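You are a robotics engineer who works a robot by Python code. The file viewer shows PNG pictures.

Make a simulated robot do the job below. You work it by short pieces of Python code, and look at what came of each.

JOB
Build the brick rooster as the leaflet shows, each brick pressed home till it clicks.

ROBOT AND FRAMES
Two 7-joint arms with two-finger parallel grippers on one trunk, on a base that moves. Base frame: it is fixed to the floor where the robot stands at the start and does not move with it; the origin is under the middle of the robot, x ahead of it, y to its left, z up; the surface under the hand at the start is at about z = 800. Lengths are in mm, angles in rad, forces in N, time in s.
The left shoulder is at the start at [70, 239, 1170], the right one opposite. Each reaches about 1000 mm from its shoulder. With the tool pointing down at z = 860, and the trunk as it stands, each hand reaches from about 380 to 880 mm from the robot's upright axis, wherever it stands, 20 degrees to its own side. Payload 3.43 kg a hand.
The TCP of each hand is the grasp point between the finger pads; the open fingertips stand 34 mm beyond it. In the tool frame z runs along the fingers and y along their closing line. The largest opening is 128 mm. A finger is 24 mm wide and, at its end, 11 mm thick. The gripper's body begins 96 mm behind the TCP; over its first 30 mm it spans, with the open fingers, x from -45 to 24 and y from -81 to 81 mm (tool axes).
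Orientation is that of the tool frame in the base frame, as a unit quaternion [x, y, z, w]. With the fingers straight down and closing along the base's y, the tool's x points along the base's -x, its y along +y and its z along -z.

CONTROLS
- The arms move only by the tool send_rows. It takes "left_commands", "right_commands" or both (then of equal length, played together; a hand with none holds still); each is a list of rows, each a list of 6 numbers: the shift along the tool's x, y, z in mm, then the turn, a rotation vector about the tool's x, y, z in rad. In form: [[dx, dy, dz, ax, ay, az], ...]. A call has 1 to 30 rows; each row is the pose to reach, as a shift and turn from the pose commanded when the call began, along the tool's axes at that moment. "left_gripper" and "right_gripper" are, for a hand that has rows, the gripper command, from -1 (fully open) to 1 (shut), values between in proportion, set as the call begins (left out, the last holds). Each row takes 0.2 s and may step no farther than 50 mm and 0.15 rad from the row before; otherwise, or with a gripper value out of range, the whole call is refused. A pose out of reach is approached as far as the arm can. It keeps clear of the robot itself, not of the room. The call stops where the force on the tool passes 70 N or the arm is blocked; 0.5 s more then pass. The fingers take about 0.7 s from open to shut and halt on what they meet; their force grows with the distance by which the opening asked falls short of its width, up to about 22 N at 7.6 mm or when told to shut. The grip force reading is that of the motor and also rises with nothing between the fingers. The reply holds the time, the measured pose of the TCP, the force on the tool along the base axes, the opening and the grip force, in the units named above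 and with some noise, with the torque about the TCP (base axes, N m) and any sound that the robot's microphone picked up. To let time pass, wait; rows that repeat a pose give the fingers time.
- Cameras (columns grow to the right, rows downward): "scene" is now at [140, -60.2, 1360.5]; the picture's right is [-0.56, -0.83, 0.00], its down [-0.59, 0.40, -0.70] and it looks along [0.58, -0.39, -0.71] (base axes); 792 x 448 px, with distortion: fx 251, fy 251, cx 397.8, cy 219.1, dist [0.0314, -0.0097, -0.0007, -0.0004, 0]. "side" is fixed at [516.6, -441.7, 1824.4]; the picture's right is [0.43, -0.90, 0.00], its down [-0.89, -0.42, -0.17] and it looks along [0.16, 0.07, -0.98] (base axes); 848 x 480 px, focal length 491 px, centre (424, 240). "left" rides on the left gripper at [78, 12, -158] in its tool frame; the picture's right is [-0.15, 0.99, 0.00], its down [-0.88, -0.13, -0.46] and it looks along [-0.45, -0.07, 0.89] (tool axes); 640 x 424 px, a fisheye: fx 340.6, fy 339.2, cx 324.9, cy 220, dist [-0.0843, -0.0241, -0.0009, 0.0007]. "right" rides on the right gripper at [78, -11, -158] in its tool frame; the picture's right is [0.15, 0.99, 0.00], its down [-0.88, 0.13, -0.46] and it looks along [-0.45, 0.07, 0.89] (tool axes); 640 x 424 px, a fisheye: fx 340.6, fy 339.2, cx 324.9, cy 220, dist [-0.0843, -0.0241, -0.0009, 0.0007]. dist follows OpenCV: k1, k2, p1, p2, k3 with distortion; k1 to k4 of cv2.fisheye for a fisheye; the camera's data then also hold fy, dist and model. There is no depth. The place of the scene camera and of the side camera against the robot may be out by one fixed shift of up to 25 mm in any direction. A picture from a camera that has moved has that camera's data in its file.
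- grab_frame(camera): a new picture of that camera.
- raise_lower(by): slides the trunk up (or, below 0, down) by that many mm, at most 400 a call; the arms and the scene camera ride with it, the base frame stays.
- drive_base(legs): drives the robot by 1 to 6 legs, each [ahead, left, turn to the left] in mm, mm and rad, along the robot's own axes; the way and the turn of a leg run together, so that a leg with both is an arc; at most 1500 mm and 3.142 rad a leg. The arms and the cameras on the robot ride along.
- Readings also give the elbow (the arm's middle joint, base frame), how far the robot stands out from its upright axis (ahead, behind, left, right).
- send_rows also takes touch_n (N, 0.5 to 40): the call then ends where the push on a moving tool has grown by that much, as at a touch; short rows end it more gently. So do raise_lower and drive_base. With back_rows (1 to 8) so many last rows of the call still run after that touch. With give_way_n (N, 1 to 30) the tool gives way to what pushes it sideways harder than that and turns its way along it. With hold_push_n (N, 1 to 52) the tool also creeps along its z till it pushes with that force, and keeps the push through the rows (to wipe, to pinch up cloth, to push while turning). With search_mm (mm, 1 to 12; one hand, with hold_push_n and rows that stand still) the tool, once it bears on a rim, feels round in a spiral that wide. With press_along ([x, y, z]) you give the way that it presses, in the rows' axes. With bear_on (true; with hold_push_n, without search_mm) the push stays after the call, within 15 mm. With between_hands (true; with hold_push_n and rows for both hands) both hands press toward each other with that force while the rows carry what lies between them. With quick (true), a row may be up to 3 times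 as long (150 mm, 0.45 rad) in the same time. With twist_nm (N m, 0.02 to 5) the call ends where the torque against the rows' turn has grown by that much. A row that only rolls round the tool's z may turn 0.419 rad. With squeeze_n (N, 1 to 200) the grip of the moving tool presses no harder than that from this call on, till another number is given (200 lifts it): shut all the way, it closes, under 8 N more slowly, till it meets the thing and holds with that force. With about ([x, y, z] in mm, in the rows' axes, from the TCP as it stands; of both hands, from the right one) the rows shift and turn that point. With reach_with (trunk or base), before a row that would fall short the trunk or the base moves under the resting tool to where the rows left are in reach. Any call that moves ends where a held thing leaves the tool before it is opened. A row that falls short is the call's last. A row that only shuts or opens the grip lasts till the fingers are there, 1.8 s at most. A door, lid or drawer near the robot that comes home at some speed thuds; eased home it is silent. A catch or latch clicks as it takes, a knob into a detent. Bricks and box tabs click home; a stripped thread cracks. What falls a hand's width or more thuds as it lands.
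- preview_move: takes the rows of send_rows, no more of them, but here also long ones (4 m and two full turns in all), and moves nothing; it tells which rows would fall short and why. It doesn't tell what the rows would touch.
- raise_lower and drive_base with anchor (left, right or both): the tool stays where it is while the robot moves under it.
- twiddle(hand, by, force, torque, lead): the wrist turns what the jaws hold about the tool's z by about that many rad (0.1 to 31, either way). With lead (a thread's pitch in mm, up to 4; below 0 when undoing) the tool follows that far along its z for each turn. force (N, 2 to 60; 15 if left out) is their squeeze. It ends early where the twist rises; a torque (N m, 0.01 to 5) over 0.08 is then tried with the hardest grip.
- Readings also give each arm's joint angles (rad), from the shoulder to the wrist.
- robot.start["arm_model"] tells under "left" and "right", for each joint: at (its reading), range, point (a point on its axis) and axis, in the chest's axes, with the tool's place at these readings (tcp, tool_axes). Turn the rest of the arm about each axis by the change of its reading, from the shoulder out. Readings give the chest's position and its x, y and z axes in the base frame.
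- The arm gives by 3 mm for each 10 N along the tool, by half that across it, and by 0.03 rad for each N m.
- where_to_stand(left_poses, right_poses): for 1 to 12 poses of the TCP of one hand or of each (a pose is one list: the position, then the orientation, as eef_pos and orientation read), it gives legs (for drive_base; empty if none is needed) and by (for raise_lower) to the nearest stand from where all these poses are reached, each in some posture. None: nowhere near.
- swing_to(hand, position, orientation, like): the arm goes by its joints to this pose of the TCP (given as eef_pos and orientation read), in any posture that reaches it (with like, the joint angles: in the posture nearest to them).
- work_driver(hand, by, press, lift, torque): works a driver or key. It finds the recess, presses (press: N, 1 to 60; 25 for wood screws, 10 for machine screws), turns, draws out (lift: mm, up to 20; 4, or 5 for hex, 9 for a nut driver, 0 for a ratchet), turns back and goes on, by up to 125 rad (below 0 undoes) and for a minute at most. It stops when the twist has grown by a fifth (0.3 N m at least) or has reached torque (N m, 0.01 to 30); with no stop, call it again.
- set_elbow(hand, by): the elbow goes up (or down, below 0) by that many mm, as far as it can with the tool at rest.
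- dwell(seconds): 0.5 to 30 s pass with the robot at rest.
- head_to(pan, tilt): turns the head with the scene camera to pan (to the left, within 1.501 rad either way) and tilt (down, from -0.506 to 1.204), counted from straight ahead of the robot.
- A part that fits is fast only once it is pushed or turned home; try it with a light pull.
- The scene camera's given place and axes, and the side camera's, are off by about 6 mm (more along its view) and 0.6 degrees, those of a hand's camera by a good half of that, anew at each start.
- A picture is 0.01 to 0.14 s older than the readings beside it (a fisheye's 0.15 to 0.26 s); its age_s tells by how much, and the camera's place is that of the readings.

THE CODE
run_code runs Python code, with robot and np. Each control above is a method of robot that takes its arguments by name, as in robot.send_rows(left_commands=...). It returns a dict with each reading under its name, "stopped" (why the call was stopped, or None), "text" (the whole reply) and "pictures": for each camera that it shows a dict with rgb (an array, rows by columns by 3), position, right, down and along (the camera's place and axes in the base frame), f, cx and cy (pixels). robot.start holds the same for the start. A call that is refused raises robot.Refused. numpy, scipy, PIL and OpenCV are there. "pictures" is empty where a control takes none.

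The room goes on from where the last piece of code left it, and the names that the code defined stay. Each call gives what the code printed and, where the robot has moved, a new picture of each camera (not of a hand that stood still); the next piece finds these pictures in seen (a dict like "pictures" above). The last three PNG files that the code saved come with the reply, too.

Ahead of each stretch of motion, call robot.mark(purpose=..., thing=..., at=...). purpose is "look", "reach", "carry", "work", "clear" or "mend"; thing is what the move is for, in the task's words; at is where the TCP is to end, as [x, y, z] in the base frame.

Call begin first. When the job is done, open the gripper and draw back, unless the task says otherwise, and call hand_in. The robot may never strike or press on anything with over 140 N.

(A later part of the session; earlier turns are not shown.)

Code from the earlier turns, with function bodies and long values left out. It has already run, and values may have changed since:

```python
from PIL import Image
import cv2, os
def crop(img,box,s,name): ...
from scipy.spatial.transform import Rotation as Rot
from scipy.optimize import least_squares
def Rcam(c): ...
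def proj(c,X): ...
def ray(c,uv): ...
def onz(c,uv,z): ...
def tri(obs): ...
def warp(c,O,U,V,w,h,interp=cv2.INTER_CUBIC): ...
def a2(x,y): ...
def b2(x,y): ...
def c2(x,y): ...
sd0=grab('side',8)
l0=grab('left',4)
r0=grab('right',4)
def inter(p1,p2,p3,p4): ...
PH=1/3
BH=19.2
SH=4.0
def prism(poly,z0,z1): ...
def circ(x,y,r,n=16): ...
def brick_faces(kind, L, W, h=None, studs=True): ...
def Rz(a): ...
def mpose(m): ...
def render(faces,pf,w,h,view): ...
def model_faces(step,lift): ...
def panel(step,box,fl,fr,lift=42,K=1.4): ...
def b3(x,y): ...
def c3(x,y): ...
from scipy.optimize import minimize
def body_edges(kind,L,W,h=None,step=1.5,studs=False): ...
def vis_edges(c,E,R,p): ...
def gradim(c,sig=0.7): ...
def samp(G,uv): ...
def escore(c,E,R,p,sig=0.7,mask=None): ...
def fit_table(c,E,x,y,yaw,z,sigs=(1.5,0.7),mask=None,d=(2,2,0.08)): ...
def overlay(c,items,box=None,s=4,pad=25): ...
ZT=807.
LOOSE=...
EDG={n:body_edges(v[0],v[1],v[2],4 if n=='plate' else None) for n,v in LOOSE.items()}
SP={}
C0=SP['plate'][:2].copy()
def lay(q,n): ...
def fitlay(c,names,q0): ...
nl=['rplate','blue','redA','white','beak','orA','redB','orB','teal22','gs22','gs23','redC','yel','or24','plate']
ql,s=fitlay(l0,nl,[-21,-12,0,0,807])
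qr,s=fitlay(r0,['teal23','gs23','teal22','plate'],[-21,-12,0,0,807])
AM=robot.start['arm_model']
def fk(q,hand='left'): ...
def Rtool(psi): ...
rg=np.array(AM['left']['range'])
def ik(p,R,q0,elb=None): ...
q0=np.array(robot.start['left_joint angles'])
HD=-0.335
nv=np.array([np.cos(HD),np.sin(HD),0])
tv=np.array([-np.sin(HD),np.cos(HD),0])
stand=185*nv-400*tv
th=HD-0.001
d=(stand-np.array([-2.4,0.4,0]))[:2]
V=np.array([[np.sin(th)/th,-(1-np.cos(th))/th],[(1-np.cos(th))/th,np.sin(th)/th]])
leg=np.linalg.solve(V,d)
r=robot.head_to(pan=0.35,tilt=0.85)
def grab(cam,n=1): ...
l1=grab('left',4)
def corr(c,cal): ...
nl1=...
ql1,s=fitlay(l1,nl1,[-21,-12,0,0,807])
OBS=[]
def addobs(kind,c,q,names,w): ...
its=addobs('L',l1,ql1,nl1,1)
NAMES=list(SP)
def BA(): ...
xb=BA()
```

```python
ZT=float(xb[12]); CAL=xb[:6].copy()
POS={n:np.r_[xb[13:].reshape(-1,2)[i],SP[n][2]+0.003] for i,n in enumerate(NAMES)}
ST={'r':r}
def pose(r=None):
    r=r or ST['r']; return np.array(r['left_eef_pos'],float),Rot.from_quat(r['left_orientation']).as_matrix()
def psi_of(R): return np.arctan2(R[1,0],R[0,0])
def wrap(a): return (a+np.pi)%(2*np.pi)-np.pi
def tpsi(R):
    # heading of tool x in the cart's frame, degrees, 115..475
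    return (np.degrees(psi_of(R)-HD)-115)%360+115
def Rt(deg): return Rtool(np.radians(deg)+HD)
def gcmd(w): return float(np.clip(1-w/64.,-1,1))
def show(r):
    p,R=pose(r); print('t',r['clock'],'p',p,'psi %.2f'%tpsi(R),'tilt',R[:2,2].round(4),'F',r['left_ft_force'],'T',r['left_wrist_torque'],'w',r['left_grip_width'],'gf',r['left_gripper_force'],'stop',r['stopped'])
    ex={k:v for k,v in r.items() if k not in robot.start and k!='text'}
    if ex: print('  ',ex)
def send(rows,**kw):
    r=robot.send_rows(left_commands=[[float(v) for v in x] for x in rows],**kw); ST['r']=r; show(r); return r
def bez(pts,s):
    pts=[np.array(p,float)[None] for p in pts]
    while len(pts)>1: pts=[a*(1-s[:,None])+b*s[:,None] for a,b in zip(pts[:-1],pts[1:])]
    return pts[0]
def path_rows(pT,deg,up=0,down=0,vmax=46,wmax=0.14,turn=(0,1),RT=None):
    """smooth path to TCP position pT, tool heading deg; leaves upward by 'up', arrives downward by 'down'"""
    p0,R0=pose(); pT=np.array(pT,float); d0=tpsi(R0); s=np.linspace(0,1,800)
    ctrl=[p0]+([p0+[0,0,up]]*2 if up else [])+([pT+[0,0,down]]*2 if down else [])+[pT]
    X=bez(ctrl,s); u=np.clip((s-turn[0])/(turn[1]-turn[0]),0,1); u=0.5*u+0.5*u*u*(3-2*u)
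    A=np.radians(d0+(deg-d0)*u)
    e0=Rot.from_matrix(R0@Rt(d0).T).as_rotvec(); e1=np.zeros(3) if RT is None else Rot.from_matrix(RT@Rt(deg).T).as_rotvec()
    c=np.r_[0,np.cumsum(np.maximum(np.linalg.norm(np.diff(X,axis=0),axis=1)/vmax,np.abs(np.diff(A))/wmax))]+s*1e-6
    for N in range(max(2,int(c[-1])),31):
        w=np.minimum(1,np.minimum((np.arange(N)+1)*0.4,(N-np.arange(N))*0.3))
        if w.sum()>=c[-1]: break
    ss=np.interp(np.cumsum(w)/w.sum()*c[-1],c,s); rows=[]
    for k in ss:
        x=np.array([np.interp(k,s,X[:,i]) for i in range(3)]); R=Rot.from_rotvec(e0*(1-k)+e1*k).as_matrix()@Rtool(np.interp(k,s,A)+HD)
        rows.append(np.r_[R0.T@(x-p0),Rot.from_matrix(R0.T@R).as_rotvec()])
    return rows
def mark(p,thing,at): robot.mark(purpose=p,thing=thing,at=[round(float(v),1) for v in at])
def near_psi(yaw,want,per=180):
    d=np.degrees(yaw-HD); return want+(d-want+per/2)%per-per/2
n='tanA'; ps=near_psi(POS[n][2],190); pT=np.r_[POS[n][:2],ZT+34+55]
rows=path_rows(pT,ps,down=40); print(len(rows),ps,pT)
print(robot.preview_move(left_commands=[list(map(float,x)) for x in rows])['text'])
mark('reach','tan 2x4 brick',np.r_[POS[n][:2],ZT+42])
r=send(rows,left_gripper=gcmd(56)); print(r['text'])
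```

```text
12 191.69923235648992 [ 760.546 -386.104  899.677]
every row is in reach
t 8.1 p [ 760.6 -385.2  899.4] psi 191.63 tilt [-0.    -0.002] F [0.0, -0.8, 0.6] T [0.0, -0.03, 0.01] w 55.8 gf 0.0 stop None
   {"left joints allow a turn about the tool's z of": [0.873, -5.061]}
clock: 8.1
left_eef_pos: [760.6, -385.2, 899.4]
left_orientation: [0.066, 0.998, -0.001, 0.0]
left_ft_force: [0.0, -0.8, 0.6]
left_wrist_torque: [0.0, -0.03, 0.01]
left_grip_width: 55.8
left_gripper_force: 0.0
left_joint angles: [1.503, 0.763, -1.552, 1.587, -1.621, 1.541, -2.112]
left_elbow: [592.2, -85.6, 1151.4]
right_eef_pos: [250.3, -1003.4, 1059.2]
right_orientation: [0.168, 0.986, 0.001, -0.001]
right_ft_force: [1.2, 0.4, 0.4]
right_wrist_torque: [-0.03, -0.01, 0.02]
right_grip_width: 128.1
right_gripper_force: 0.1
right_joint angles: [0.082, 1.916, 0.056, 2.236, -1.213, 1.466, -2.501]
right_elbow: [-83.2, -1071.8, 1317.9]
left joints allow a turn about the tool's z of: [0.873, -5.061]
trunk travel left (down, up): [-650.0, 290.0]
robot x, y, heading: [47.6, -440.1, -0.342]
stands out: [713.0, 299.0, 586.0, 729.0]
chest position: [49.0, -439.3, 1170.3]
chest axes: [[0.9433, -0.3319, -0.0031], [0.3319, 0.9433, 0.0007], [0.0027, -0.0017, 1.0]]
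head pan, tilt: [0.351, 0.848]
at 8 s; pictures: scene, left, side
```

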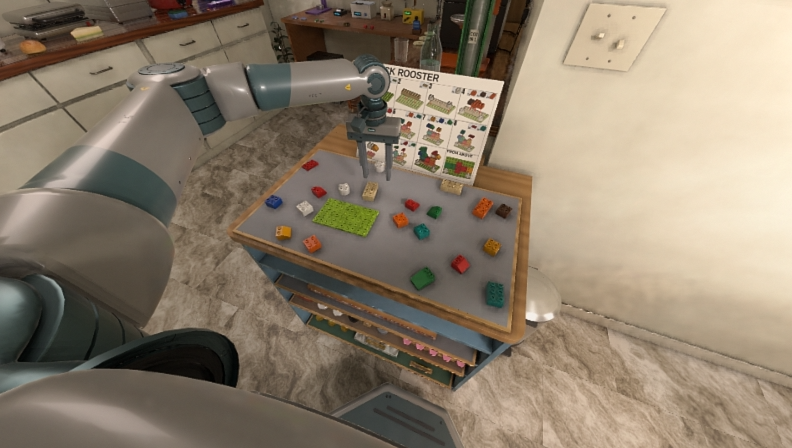

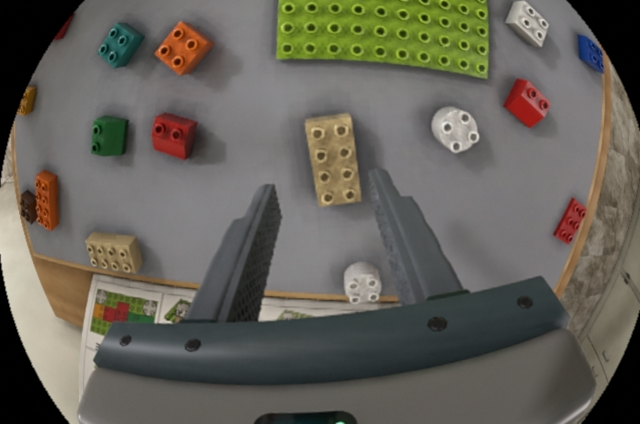

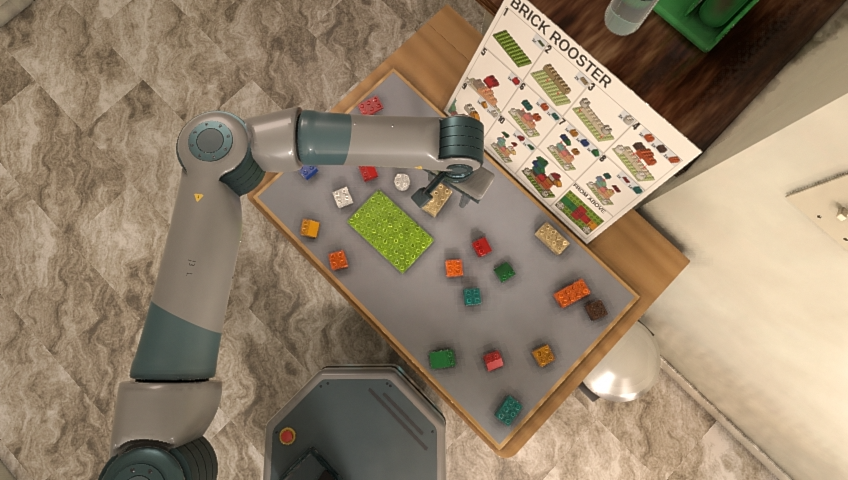

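```python
l2=grab('left',5)
crop(l2['rgb'],(230,0,520,240),5,'b.png')
c=corr(l2,CAL); its=[]
for n in ['tanA','rndA','redA','white','orB','teal22','redB','gs22','tanB','rplate','plate']:
    m=(lambda X,uv:uv[:,1]>2)
    f,s=fit_table(c,EDG[n],*POS[n],ZT,mask=m); print(n,f,f-POS[n],round(s,1)); its.append((EDG[n],Rz(f[2]),np.r_[f[:2],ZT]))
Image.fromarray(overlay(c,its,box=(60,0,620,300),s=3)).save('a.png')
p,R=pose()
for sy in (-1,1):
    for sx in (-1,1): print(sx,sy,(proj(c,p+R@[12*sx,27.9*sy,34])-[230,0]+0.5)*5)
```

```text
tanA [ 757.156 -384.203    0.095] [-3.39   1.901  0.226] 2.0
rndA [ 755.07  -282.253   -1.114] [ 0.72  -0.151  0.096] 9.3
redA [ 745.868 -206.751   -0.723] [1.137 1.107 0.101] 13.3
white [ 671.916 -183.873   -0.729] [ 1.426  0.57  -0.002] 8.2
orB [ 635.479 -457.908   -1.052] [ 0.345 -0.463 -0.008] 11.3
teal22 [ 598.242 -514.945   -1.015] [ 0.081 -0.556  0.015] 7.6
redB [ 700.702 -492.495   -0.667] [ 0.618 -0.805 -0.014] 9.5
gs22 [ 673.229 -553.91     0.989] [ 0.864 -0.141  0.023] 7.9
tanB [ 778.498 -615.759   -1.895] [ 0.75  -0.824  0.011] 5.6
rplate [ 880.608 -144.514   -0.648] [ 1.517  0.006 -0.003] 12.7
plate [ 651.271 -303.825   -1.882] [ 1.445  1.368 -0.005] 11.7
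-1 -1 [ 272.166 1065.878]
1 -1 [234.081 890.838]
-1 1 [ 710.911 1006.556]
1 1 [691.716 826.135]
at 8 s; pictures: b.png, a.png
```

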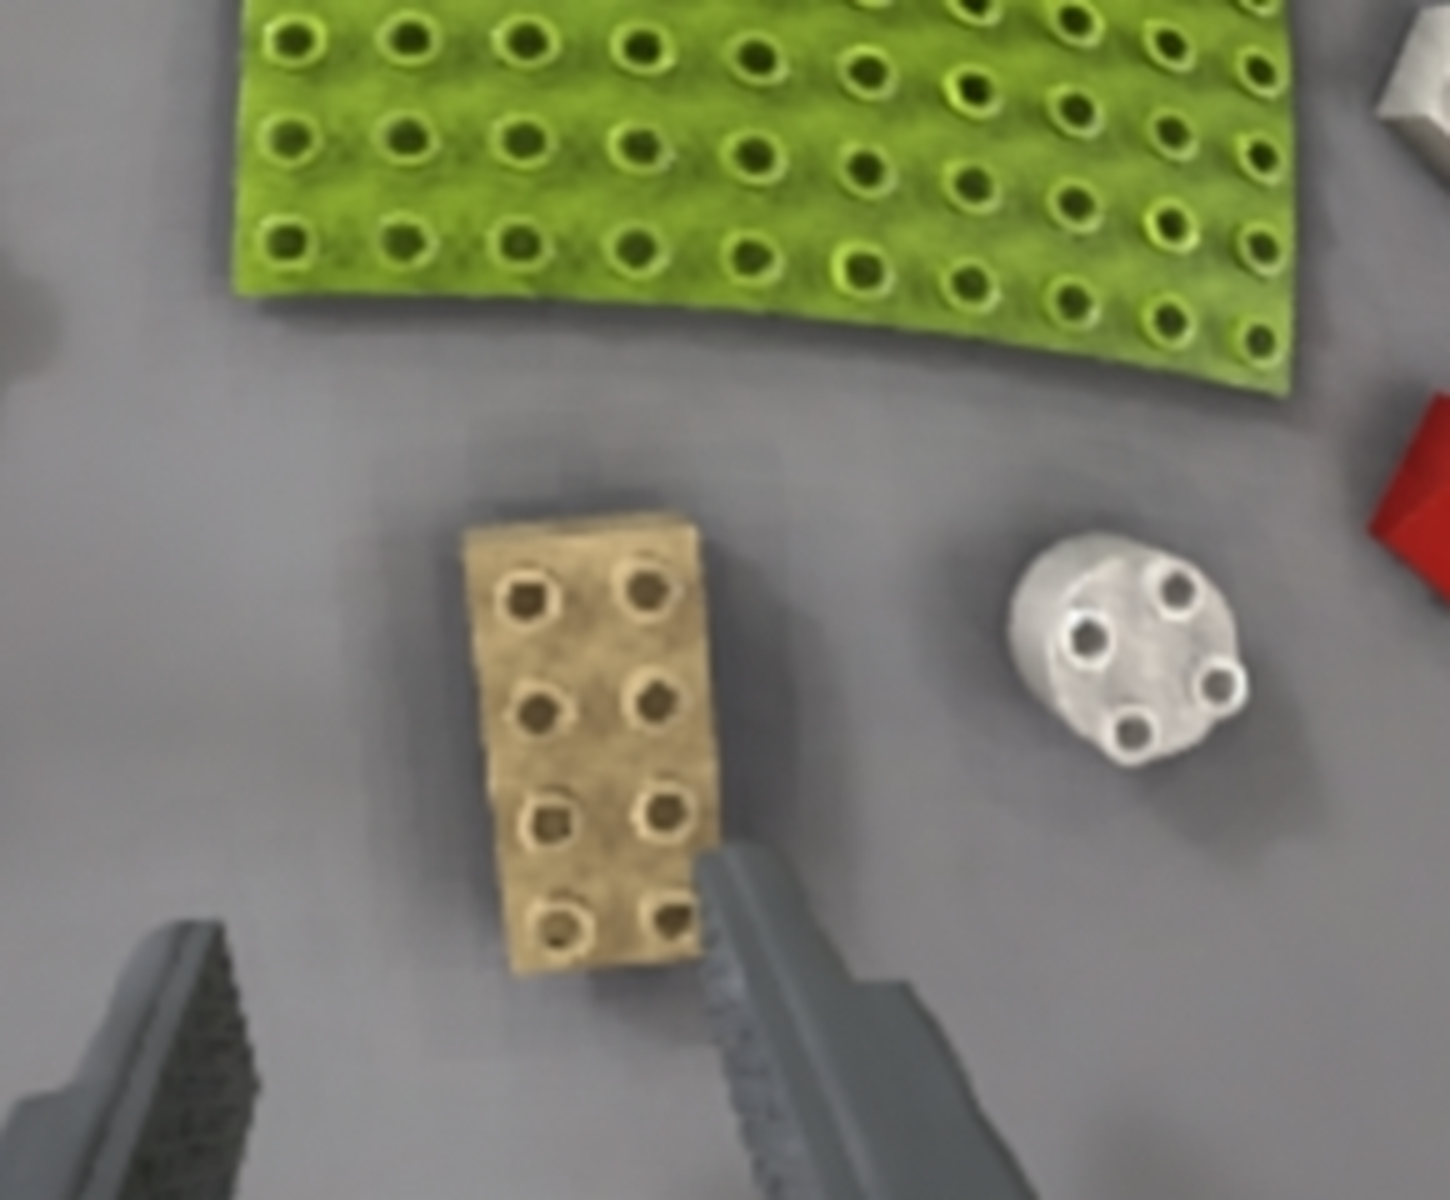

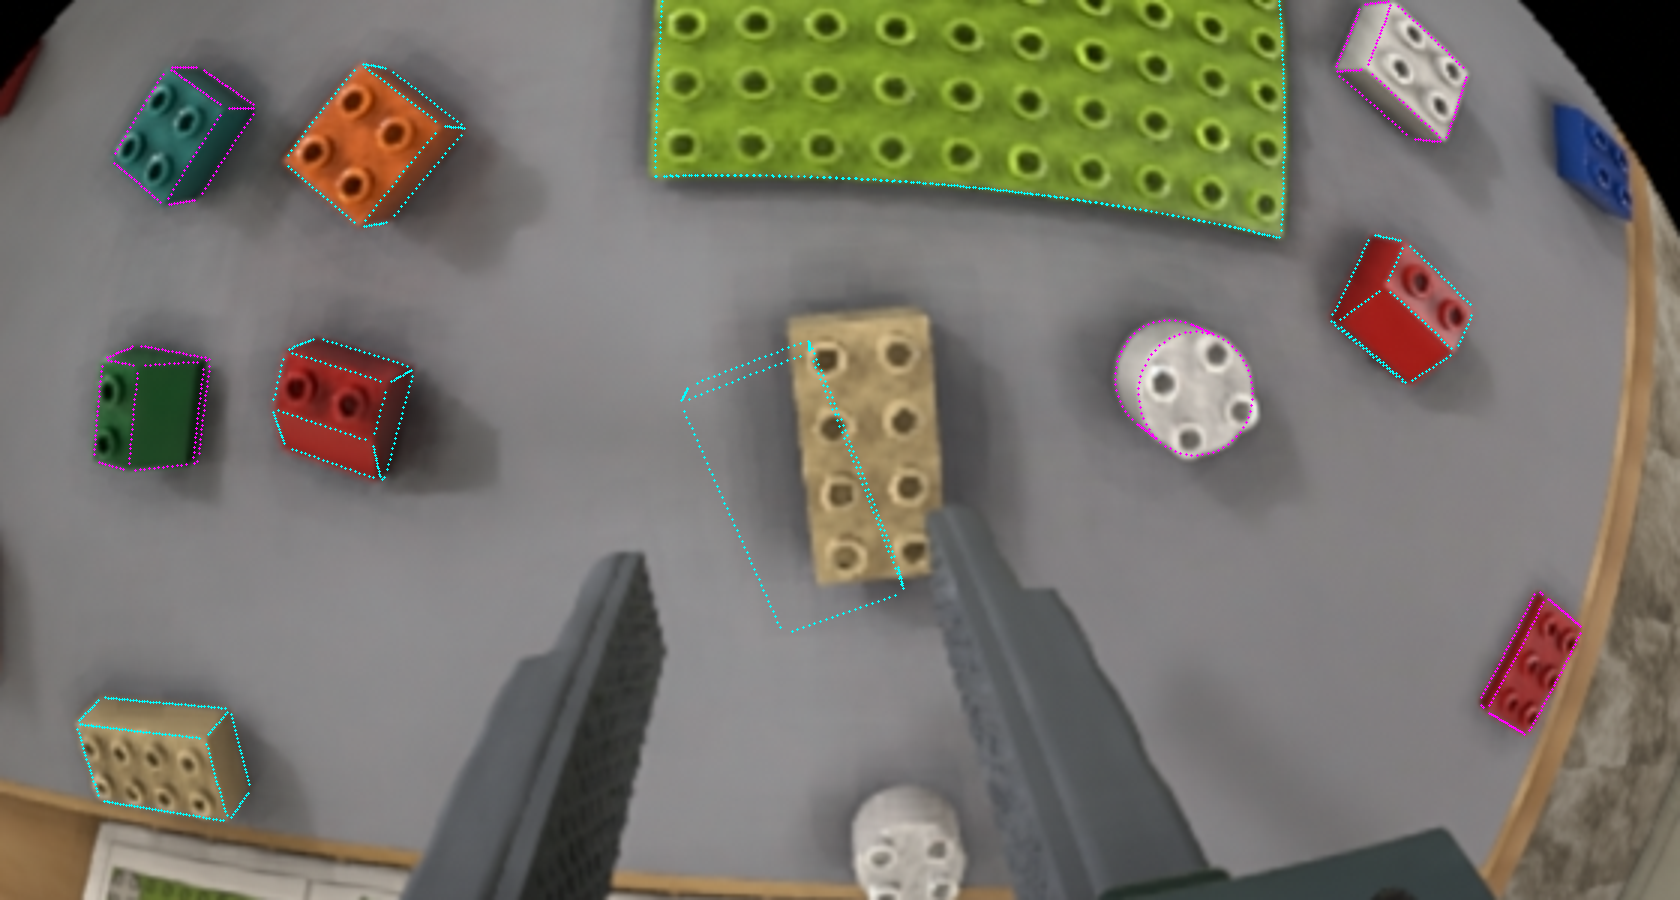

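```python
PT=4.0  # plate thickness
def studs(kind,L,W,h=None):
    h=h or (BH*PH if kind=='p' else BH)
    return np.array([[(i-(L-1)/2)*16,(j-(W-1)/2)*16,h+SH] for i in range(1 if kind=='s' else L) for j in range(W)])
STU={n:studs(v[0],v[1],v[2],PT if n=='plate' else None) for n,v in LOOSE.items()}
RES=0.25
_g=np.arange(-20,21)*RES; _r=np.hypot(*np.meshgrid(_g,_g))
_in=np.exp(-0.5*((_r-1.9)/0.6)**2); _out=np.exp(-0.5*((_r-3.6)/0.5)**2); KER=(_out/_out.sum()-_in/_in.sum()).astype(np.float32)
def lum(c):
    if 'lum' not in c: c['lum']=np.log(c.get('rgbf',c['rgb']).astype(np.float32)@np.float32([.35,.5,.15])+10)
    return c['lum']
def find_stud(c,X,rad=3.0):
    m=int(rad/RES); g=np.arange(-20-m,21+m)*RES; gx,gy=np.meshgrid(g,g)
    uv=proj(c,np.stack([X[0]+gx,X[1]+gy,X[2]+0*gx],-1)).astype(np.float32)
    u0=proj(c,X)
    if not(6<u0[0]<634 and 6<u0[1]<418): return None
    pa=cv2.remap(lum(c),uv[...,0],uv[...,1],cv2.INTER_CUBIC,borderMode=cv2.BORDER_REPLICATE)
    s=cv2.matchTemplate(pa,KER,cv2.TM_CCORR); i,j=np.unravel_index(s.argmax(),s.shape)
    if i in(0,2*m) or j in (0,2*m): return None
    dx=0.5*(s[i,j-1]-s[i,j+1])/(s[i,j-1]-2*s[i,j]+s[i,j+1]); dy=0.5*(s[i-1,j]-s[i+1,j])/(s[i-1,j]-2*s[i,j]+s[i+1,j])
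    return np.array([X[0]+(j+dx-m)*RES,X[1]+(i+dy-m)*RES,X[2]]),float(s[i,j])
def rigid2(A,B):
    a,b=A.mean(0),B.mean(0); H=(A-a).T@(B-b); t=np.arctan2(H[0,1]-H[1,0],H[0,0]+H[1,1]); R=Rz(t)[:2,:2]
    xy=b-R@a; return np.r_[xy,t],B-(A@R.T+xy)
def fit_studs(c,S,q,z,rad=3.0,thr=0.12,tol=0.8):
    X=S@Rz(q[2]).T+np.r_[q[:2],z]; F=[find_stud(c,x,rad) for x in X]
    idx=[i for i,f in enumerate(F) if f and f[1]>thr]
    while len(idx)>=2:
        B=np.array([F[i][0] for i in idx]); f,res=rigid2(S[idx,:2],B[:,:2]); e=np.linalg.norm(res,axis=1)
        if e.max()<tol or len(idx)==2:
            f[2]=q[2]+wrap(f[2]-q[2]); return dict(q=f,idx=idx,X=B,uv=proj(c,B),rms=float(np.sqrt(np.mean(e**2))),sc=float(np.mean([F[i][1] for i in idx])))
        idx.pop(int(e.argmax()))
    return None
def b4(x,y): return (230+x/5-0.5,y/5-0.5)
A=onz(c,[b4(527,600),b4(647,590),b4(561,930),b4(673,918)],ZT+BH+SH); print('tanA',A.mean(0),A.mean(0)[:2]-POS['tanA'][:2])
POS['tanA'][:2]=A.mean(0)[:2]
for n,px in [('rndA',[b4(1087,637),b4(1177,591),b4(1219,686),b4(1132,734)]),('rndB',[(60+880/3-.5,859/3-.5),(60+938/3-.5,850/3-.5)])]:
    A=onz(c,px,ZT+BH+SH); POS[n][2]=np.arctan2(*(A[1]-A[0])[1::-1]); print(n,np.degrees(POS[n][2]-HD))
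FS={}
for n in ['tanA','rndA','rndB','redA','white','orB','teal22','redB','gs22','tanB','plate']:
    f=fit_studs(c,STU[n],POS[n],ZT); FS[n]=f
    if f: print(n,f['q'],f['q']-POS[n],len(f['idx']),round(f['rms'],2),round(f['sc'],2))
f=FS['plate']
for dz in (-4,-2,0,2,4):
    B=onz(c,f['uv'],ZT+PT+SH+dz); q,res=rigid2(STU['plate'][f['idx'],:2],B[:,:2]); print(dz,q,np.sqrt(np.mean(res**2)))
f=FS['tanA']
for dz in (-4,-2,0,2,4):
    B=onz(c,f['uv'],ZT+BH+SH+dz); q,res=rigid2(STU['tanA'][f['idx'],:2],B[:,:2]); print(dz,q,np.sqrt(np.mean(res**2)))
# fingertip corners in tool frame
def totool(c,r,uv,zt=34):
    p,R=pose(r); d=ray(c,uv)@R; o=R.T@(c['position']-p); return o+d*((zt-o[2])/d[:,2])[:,None]
print(totool(l2,ST['r'],[b4(222,921),b4(697,852)]))
print(totool(l0,robot.start,[b3(797,411),(428,164)]))
crop(l0['rgb'],(170,140,490,280),5,'a.png')
```

```text
tanA [ 750.932 -364.412  833.877] [-9.614 21.692]
rndA 123.98466443255637
rndB 103.23494366389882
tanA [ 751.062 -364.468   -0.174] [ 0.13  -0.056 -0.043] 8 0.14 0.47
rndA [ 755.026 -282.272    1.845] [ 0.676 -0.17   0.016] 4 0.08 0.47
rndB [ 871.523 -382.918    1.458] [ 0.318 -0.032 -0.009] 4 0.27 0.26
redA [ 745.608 -206.723   -0.732] [0.877 1.135 0.092] 2 0.05 0.49
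white [ 671.76  -183.598   -0.737] [ 1.271  0.845 -0.009] 4 0.06 0.51
orB [ 635.456 -457.962   -1.059] [ 0.322 -0.517 -0.015] 4 0.07 0.71
teal22 [ 598.211 -515.319   -1.033] [ 0.05  -0.93  -0.003] 4 0.1 0.77
redB [ 700.292 -492.18    -0.66 ] [ 0.207 -0.49  -0.007] 2 0.08 0.61
gs22 [ 672.72  -555.03     0.985] [ 0.355 -1.261  0.019] 2 0.04 0.76
tanB [ 778.045 -616.032   -1.908] [ 0.297 -1.097 -0.002] 8 0.22 0.33
plate [ 650.948 -303.693   -1.878] [ 1.122  1.5   -0.001] 24 0.52 0.61
-4 [ 650.806 -302.487   -1.878] 0.8246431908141778
-2 [ 650.877 -303.09    -1.878] 0.5969524758843211
0 [ 650.948 -303.693   -1.878] 0.37013163348918315
2 [ 651.019 -304.296   -1.878] 0.1482291978357551
4 [ 651.09  -304.899   -1.878] 0.10618693615223761
-4 [ 752.211 -364.483   -0.174] 0.2996767486809709
-2 [ 751.636 -364.475   -0.174] 0.18674534257456063
0 [ 751.062 -364.468   -0.174] 0.10243403387563557
2 [ 750.487 -364.461   -0.174] 0.12908477318510572
4 [ 749.913 -364.453   -0.174] 0.23105035184981904
[[  8.524 -30.5    34.   ]
 [  8.851  27.845  34.   ]]
[[  9.757 -67.89   34.   ]
 [  9.256  64.645  34.   ]]
at 8 s; pictures: a.png
```

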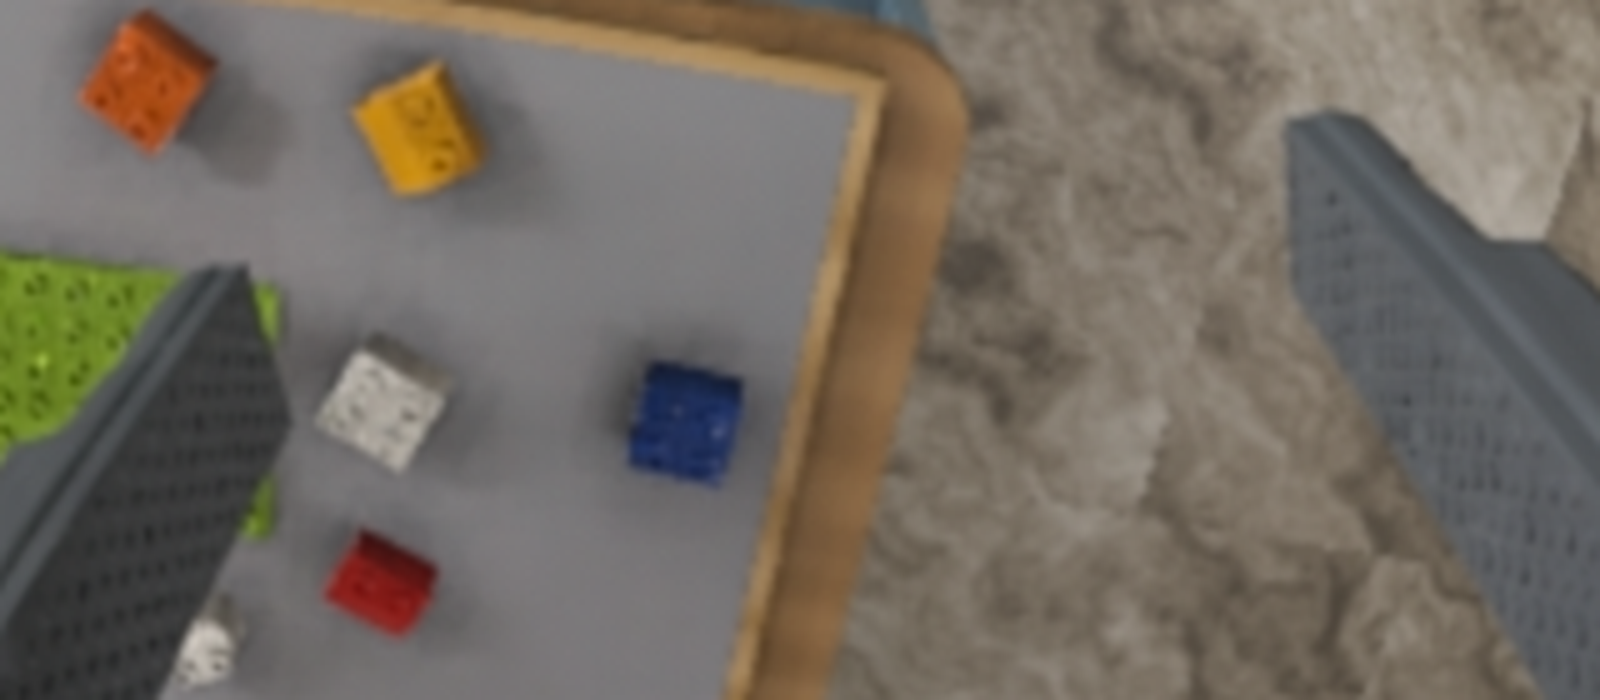

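```python
PT=6.4
EDG['plate']=body_edges('p',10,6,PT); STU['plate']=studs('p',10,6,PT)
def toolview(c,r,x0,x1,y0,y1,zt,s=20):
    p,R=pose(r); return warp(c,p+R@[x1,y0,zt],R[:,1]/s,-R[:,0]/s,int((y1-y0)*s),int((x1-x0)*s))
r_l1=dict(left_eef_pos=[525.3,-641.6,1150.7],left_orientation=[0.168,0.986,0.001,0.0])
rows_=[]
for cc,rr,w in [(l0,robot.start,128.1),(l1,r_l1,128.1),(l2,ST['r'],55.8)]:
    ims=[]
    for sg in (-1,1):
        im=toolview(cc,rr,-6,14,sg*w/2-14,sg*w/2+14,34).copy()
        for k in range(0,560,40): cv2.line(im,(k,0),(k,8),(255,255,0),1)
        cv2.line(im,(280,0),(280,60),(255,0,0),1)
        for k in range(0,400,40): cv2.line(im,(0,k),(8,k),(255,255,0),1)
        ims.append(im)
    rows_.append(np.hstack(ims))
Image.fromarray(np.vstack(rows_)).save('a.png')
for cc,rr in [(l0,robot.start),(l1,r_l1),(l2,ST['r'])]:
    p,R=pose(rr); print(R.T@(cc['position']-p), (Rcam(cc)@R).ravel())
```

```text
[  77.5     10.818 -158.979] [-0.147  0.989  0.001 -0.881 -0.13  -0.455 -0.45  -0.068  0.891]
[  77.352   12.503 -158.65 ] [-0.147  0.989  0.    -0.88  -0.131 -0.456 -0.451 -0.067  0.89 ]
[  76.536   10.999 -159.232] [-0.147  0.989 -0.001 -0.881 -0.131 -0.454 -0.449 -0.066  0.891]
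at 8 s; pictures: a.png
```

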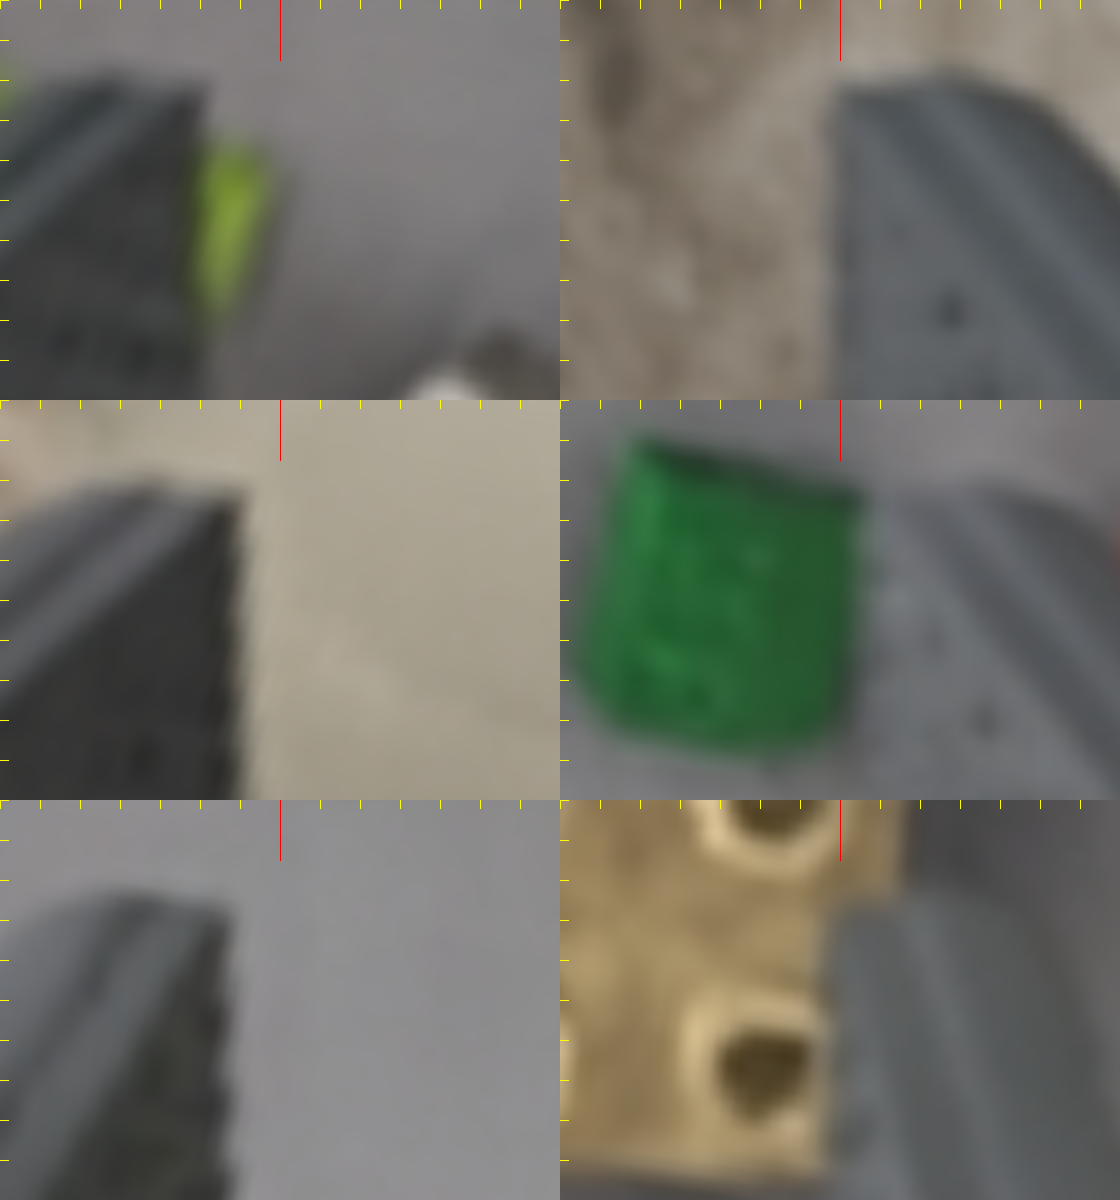

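```python
SH=4.5
STU={n:studs(v[0],v[1],v[2],PT if n=='plate' else None) for n,v in LOOSE.items()}
CT=np.array([[-0.1472,0.9891,0.0],[-0.8809,-0.1308,-0.4548],[-0.4499,-0.067,0.8906]])  # camera axes in tool frame
CAL=np.r_[CT@[0,0,4.0],0,0,0]; ZT=807.0
VIEWS=[]
def survey(c,names,upd=True,rad=3.0,store=True):
    cc=corr(c,CAL); out={}
    for n in names:
        f=fit_studs(cc,STU[n],POS[n],ZT,rad)
        if f:
            out[n]=f; print(' ',n,f['q'],'d',(f['q']-POS[n]).round(2),len(f['idx']),'rms',round(f['rms'],2),'sc',round(f['sc'],2))
            if upd: POS[n]=f['q']
    if store: VIEWS.append((c,{n:(f['idx'],f['uv']) for n,f in out.items()}))
    return out
o=survey(l2,['tanA','rndA','rndB','redA','white','orB','teal22','redB','gs22','tanB','plate'])
GZ=6.5
n='tanA'; ps=near_psi(POS[n][2],190); pT=np.r_[POS[n][:2],ZT+34+GZ]
mark('reach','tan 2x4 brick',pT)
r=send(path_rows(pT,ps,down=45,vmax=20))
print('err',pose()[0]-pT)
r=send([[0]*6],left_gripper=1.0)
l3=grab('left',4); crop(l3['rgb'],(200,80,440,280),5,'a.png')
p,R=pose(); print(R.T@(l3['position']-p))
```

```text
tanA [ 750.58  -364.798   -0.173] d [-0.35 -0.39 -0.04] 8 rms 0.14 sc 0.47
  rndA [ 754.44  -282.942    1.846] d [ 0.09 -0.84  0.02] 4 rms 0.1 sc 0.46
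  rndB [ 870.619 -383.077    1.459] d [-0.59 -0.19 -0.01] 4 rms 0.28 sc 0.26
  redA [ 745.002 -207.775   -0.732] d [0.27 0.08 0.09] 2 rms 0.01 sc 0.49
  white [ 671.439 -184.82    -0.736] d [ 0.95 -0.38 -0.01] 4 rms 0.05 sc 0.51
  orB [ 635.512 -458.033   -1.059] d [ 0.38 -0.59 -0.01] 4 rms 0.03 sc 0.71
  teal22 [ 598.456 -515.214   -1.032] d [ 0.29 -0.83 -0.  ] 4 rms 0.08 sc 0.77
  redB [ 700.155 -492.093   -0.659] d [ 0.07 -0.4  -0.01] 2 rms 0.06 sc 0.6
  gs22 [ 672.731 -554.729    0.985] d [ 0.37 -0.96  0.02] 2 rms 0.01 sc 0.76
  tanB [ 777.741 -615.521   -1.907] d [-0.01 -0.59 -0.  ] 8 rms 0.19 sc 0.33
  plate [ 650.799 -305.129   -1.877] d [ 0.97  0.06 -0.  ] 32 rms 0.08 sc 0.59
t 9.8 p [ 751.1 -365.9  866.5] psi 189.43 tilt [0.01  0.025] F [-1.6, 1.3, 36.7] T [1.25, 0.08, 0.01] w 55.9 gf 1.5 stop None
   {"left joints allow a turn about the tool's z of": [0.698, -5.236]}
err [ 0.52  -1.102 19.   ]
t 10.6 p [ 756.1 -362.8  867.2] psi 190.01 tilt [0.008 0.05 ] F [-1.6, -1.4, 5.1] T [0.06, 0.08, 0.0] w 21.1 gf 0.0 stop stopped in row 1 (left hand): the force on the tool passed its limit at 85 N (the readings are from after the stop); the commanded pose is now the measured one
   {'left_mean force': [-2.51, 7.31, 37.78], 'right_mean force': [0.02, -0.27, -0.02], "left joints allow a turn about the tool's z of": [0.873, -5.061], 'stops so far': '1, the hardest at 85 N', 'stopped in row 1 (left hand)': 'the force on the tool passed its limit at 85 N (the readings are from after the stop); the commanded pose is now the measured one'}
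[  78.515   12.296 -156.579]
at 11 s; hardest force stop 85 N; pictures: scene, left, side, a.png
```

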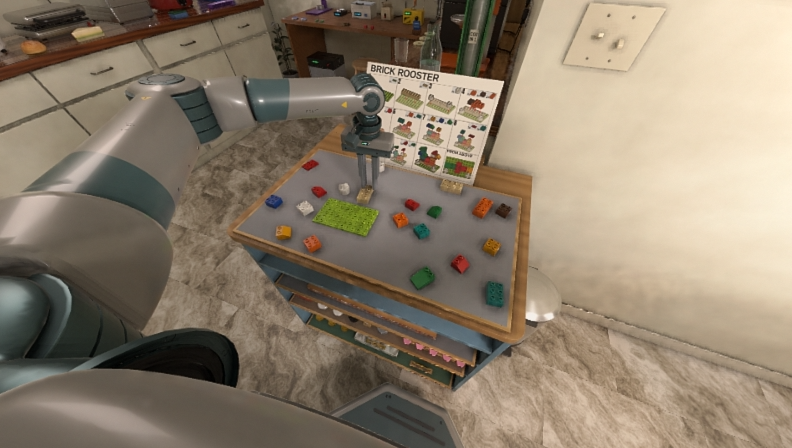

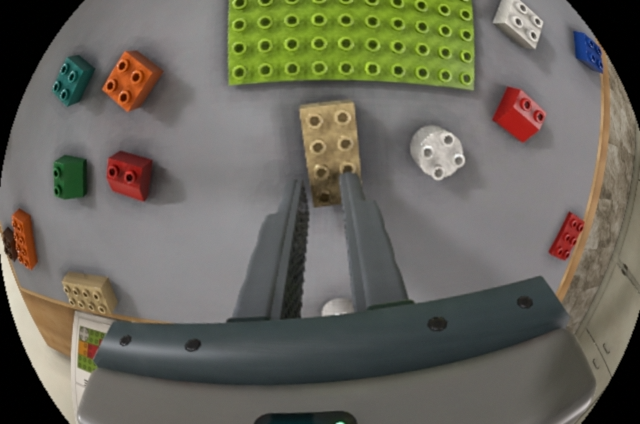

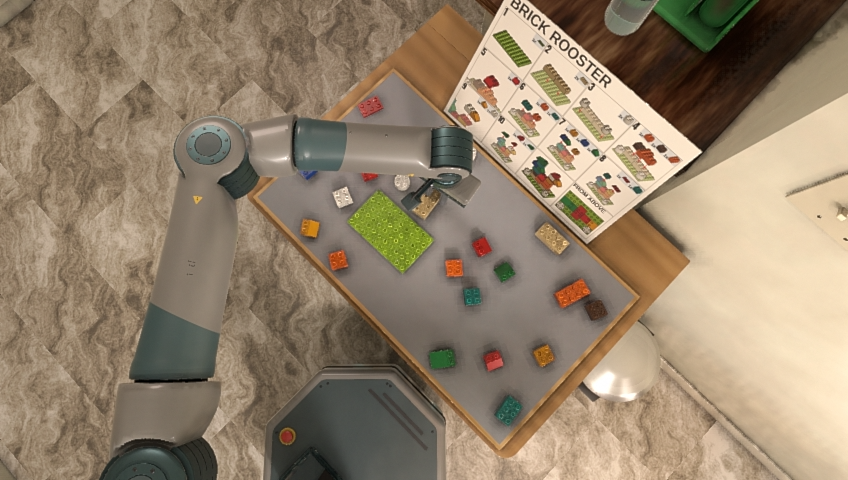

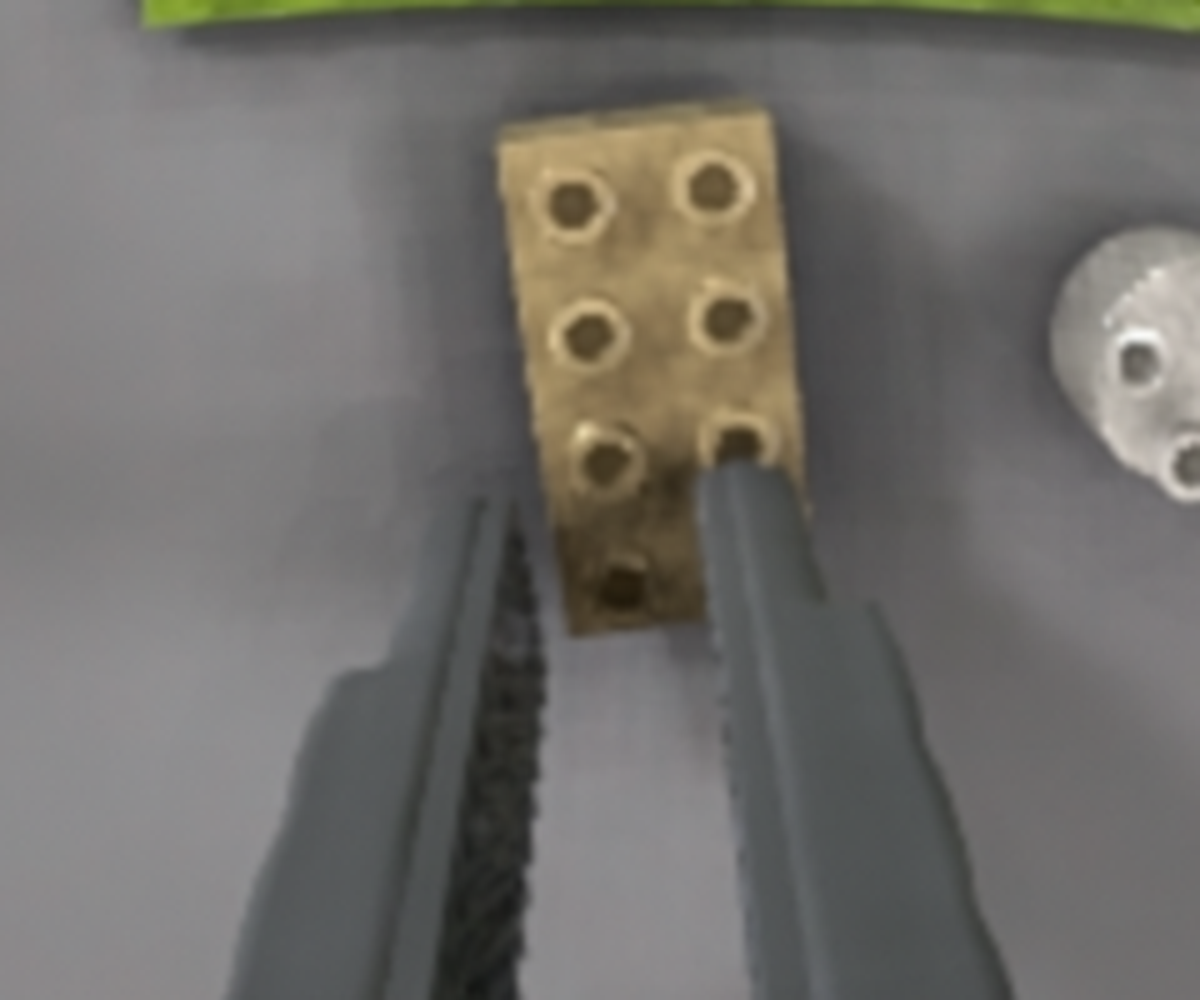

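```python
c=corr(l3,CAL)
def b5(x,y): return (200+x/5-0.5,80+y/5-0.5)
A=onz(c,[b5(573,203),b5(714,187),b5(607,463),b5(738,445)],ZT+BH+SH)
ax=(A[2]+A[3]-A[0]-A[1]); ax/=np.linalg.norm(ax); ctr=A.mean(0)+8*ax
print(ctr,np.arctan2(ax[1],ax[0]))
POS['tanA']=np.r_[ctr[:2],np.arctan2(ax[1],ax[0])]
o=survey(l3,['tanA','rndA','redA','white','orB','teal22','redB','gs22','tanB','plate'],upd=False,store=False)
for n in ('plate','tanA'):
  f=o[n]
  for dz in (-2,0,2,4):
    B=onz(c,f['uv'],f['X'][0,2]+dz); q,res=rigid2(STU[n][f['idx'],:2],B[:,:2]); print(n,dz,q,np.sqrt(np.mean(res**2)))
print(l3['age_s'], robot.grab_frame(camera='left')['taken'])
print(ST['r']['text'])
```

```text
[ 736.143 -349.056  830.7  ] -0.19777273761882522
  tanA [ 736.362 -349.16    -0.194] d [ 0.22 -0.1   0.  ] 7 rms 0.21 sc 0.47
  rndA [ 755.    -282.912    1.85 ] d [0.56 0.03 0.  ] 4 rms 0.09 sc 0.45
  redA [ 745.572 -208.171   -0.739] d [ 0.57 -0.4  -0.01] 2 rms 0.01 sc 0.59
  white [ 672.15  -185.683   -0.728] d [ 0.71 -0.86  0.01] 4 rms 0.08 sc 0.55
  orB [ 637.44  -456.787   -1.059] d [ 1.93  1.25 -0.  ] 4 rms 0.09 sc 0.8
  teal22 [ 601.115 -513.188   -1.027] d [2.66 2.03 0.01] 4 rms 0.14 sc 0.75
  redB [ 701.504 -490.425   -0.657] d [1.35 1.67 0.  ] 2 rms 0.04 sc 0.77
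  gs22 [ 674.715 -552.393    0.972] d [ 1.98  2.34 -0.01] 2 rms 0.0 sc 0.73
  plate [ 651.953 -305.215   -1.874] d [ 1.15 -0.09  0.  ] 32 rms 0.36 sc 0.62
plate -2 [ 651.902 -304.842   -1.874] 0.11209749152606198
plate 0 [ 651.953 -305.215   -1.874] 0.25249757332507705
plate 2 [ 652.005 -305.588   -1.874] 0.5919911698089814
plate 4 [ 652.056 -305.961   -1.874] 0.9341634810870605
tanA -2 [ 736.926 -349.201   -0.194] 0.13241393747731725
tanA 0 [ 736.362 -349.16    -0.194] 0.146030317706501
tanA 2 [ 735.798 -349.118   -0.194] 0.24876933075552737
tanA 4 [ 735.234 -349.077   -0.194] 0.37311851943254876
0.218 
clock: 10.6
left_eef_pos: [756.1, -362.8, 867.2]
left_orientation: [0.08, 0.996, 0.025, 0.002]
left_ft_force: [-1.6, -1.4, 5.1]
left_mean force: [-2.51, 7.31, 37.78]
left_wrist_torque: [0.06, 0.08, 0.0]
left_grip_width: 21.1
left_gripper_force: 0.0
left_joint angles: [1.461, 0.791, -1.58, 1.613, -1.679, 1.529, -2.136]
left_elbow: [589.9, -77.5, 1133.4]
right_eef_pos: [251.0, -1004.2, 1057.4]
right_orientation: [0.168, 0.986, 0.002, -0.002]
right_ft_force: [0.4, -0.2, 0.4]
right_mean force: [0.02, -0.27, -0.02]
right_wrist_torque: [0.0, -0.04, 0.02]
right_grip_width: 128.1
right_gripper_force: 0.1
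right_joint angles: [0.075, 1.916, 0.058, 2.232, -1.213, 1.463, -2.503]
right_elbow: [-81.4, -1070.5, 1319.0]
left joints allow a turn about the tool's z of: [0.873, -5.061]
trunk travel left (down, up): [-651.0, 289.0]
robot x, y, heading: [47.6, -440.2, -0.34]
stands out: [702.0, 299.0, 594.0, 729.0]
chest position: [48.3, -440.0, 1169.7]
chest axes: [[0.9436, -0.3311, -0.003], [0.3311, 0.9436, 0.0014], [0.0024, -0.0023, 1.0]]
head pan, tilt: [0.351, 0.848]
stops so far: 1, the hardest at 85 N
stopped in row 1 (left hand): the force on the tool passed its limit at 85 N (the readings are from after the stop); the commanded pose is now the measured one
at 11 s; pictures: none, as the robot has not moved
```

```python
POS['tanA']=o['tanA']['q']
n='tanA'; ps=near_psi(POS[n][2],190); pT=np.r_[POS[n][:2],ZT+34+45]
mark('mend','tan 2x4 brick',pT)
p,R=pose()
r=send([np.r_[R.T@[0,0,6],0,0,0]],left_gripper=gcmd(21))
rows=path_rows(pT,ps,up=5,vmax=15); rows+=[rows[-1]]*2
r=send(rows,left_gripper=gcmd(56))
print('err',pose()[0]-pT)
l4=grab('left',4)
p,R=pose(); print(R.T@(l4['position']-p))
o=survey(l4,['tanA','rndA','rndB','redA','white','orB','teal22','redB','gs22','tanB','plate'])
```

```text
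t 12.0 p [ 755.  -358.2  872.7] psi 189.89 tilt [0.011 0.043] F [-0.1, -0.6, -0.1] T [-0.01, 0.02, 0.01] w 21.2 gf 0.0 stop None
   {"left joints allow a turn about the tool's z of": [0.873, -5.061], 'stops so far': '1, the hardest at 85 N'}
t 13.4 p [ 736.5 -348.4  885.3] psi 188.41 tilt [-0.006 -0.005] F [-0.4, 0.0, -0.5] T [-0.01, -0.01, -0.01] w 56.6 gf 0.0 stop None
   {'left_mean force': [-0.09, -0.19, 0.26], 'right_mean force': [-0.16, 0.1, 0.13], "left joints allow a turn about the tool's z of": [0.698, -5.061], 'stops so far': '1, the hardest at 85 N'}
err [ 0.138  0.76  -0.7  ]
[  76.98    10.632 -157.759]
  tanA [ 736.225 -348.017   -0.188] d [-0.14  1.14  0.01] 8 rms 0.14 sc 0.49
  rndA [ 753.815 -282.428    1.861] d [-0.63  0.51  0.01] 4 rms 0.16 sc 0.45
  redA [ 744.536 -207.459   -0.72 ] d [-0.47  0.32  0.01] 2 rms 0.03 sc 0.43
  white [ 670.627 -184.713   -0.731] d [-0.81  0.11  0.01] 4 rms 0.02 sc 0.56
  orB [ 635.433 -457.737   -1.057] d [-0.08  0.3   0.  ] 4 rms 0.05 sc 0.73
  teal22 [ 598.491 -515.066   -1.032] d [0.04 0.15 0.  ] 4 rms 0.04 sc 0.72
  redB [ 700.043 -491.894   -0.673] d [-0.11  0.2  -0.01] 2 rms 0.01 sc 0.61
  gs22 [ 672.822 -554.543    0.999] d [0.09 0.19 0.01] 2 rms 0.14 sc 0.65
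  tanB [ 778.02  -615.027   -1.909] d [ 0.28  0.49 -0.  ] 8 rms 0.18 sc 0.27
  plate [ 650.366 -304.864   -1.876] d [-0.43  0.26  0.  ] 50 rms 0.12 sc 0.61
at 13 s; pictures: scene, left, side
```

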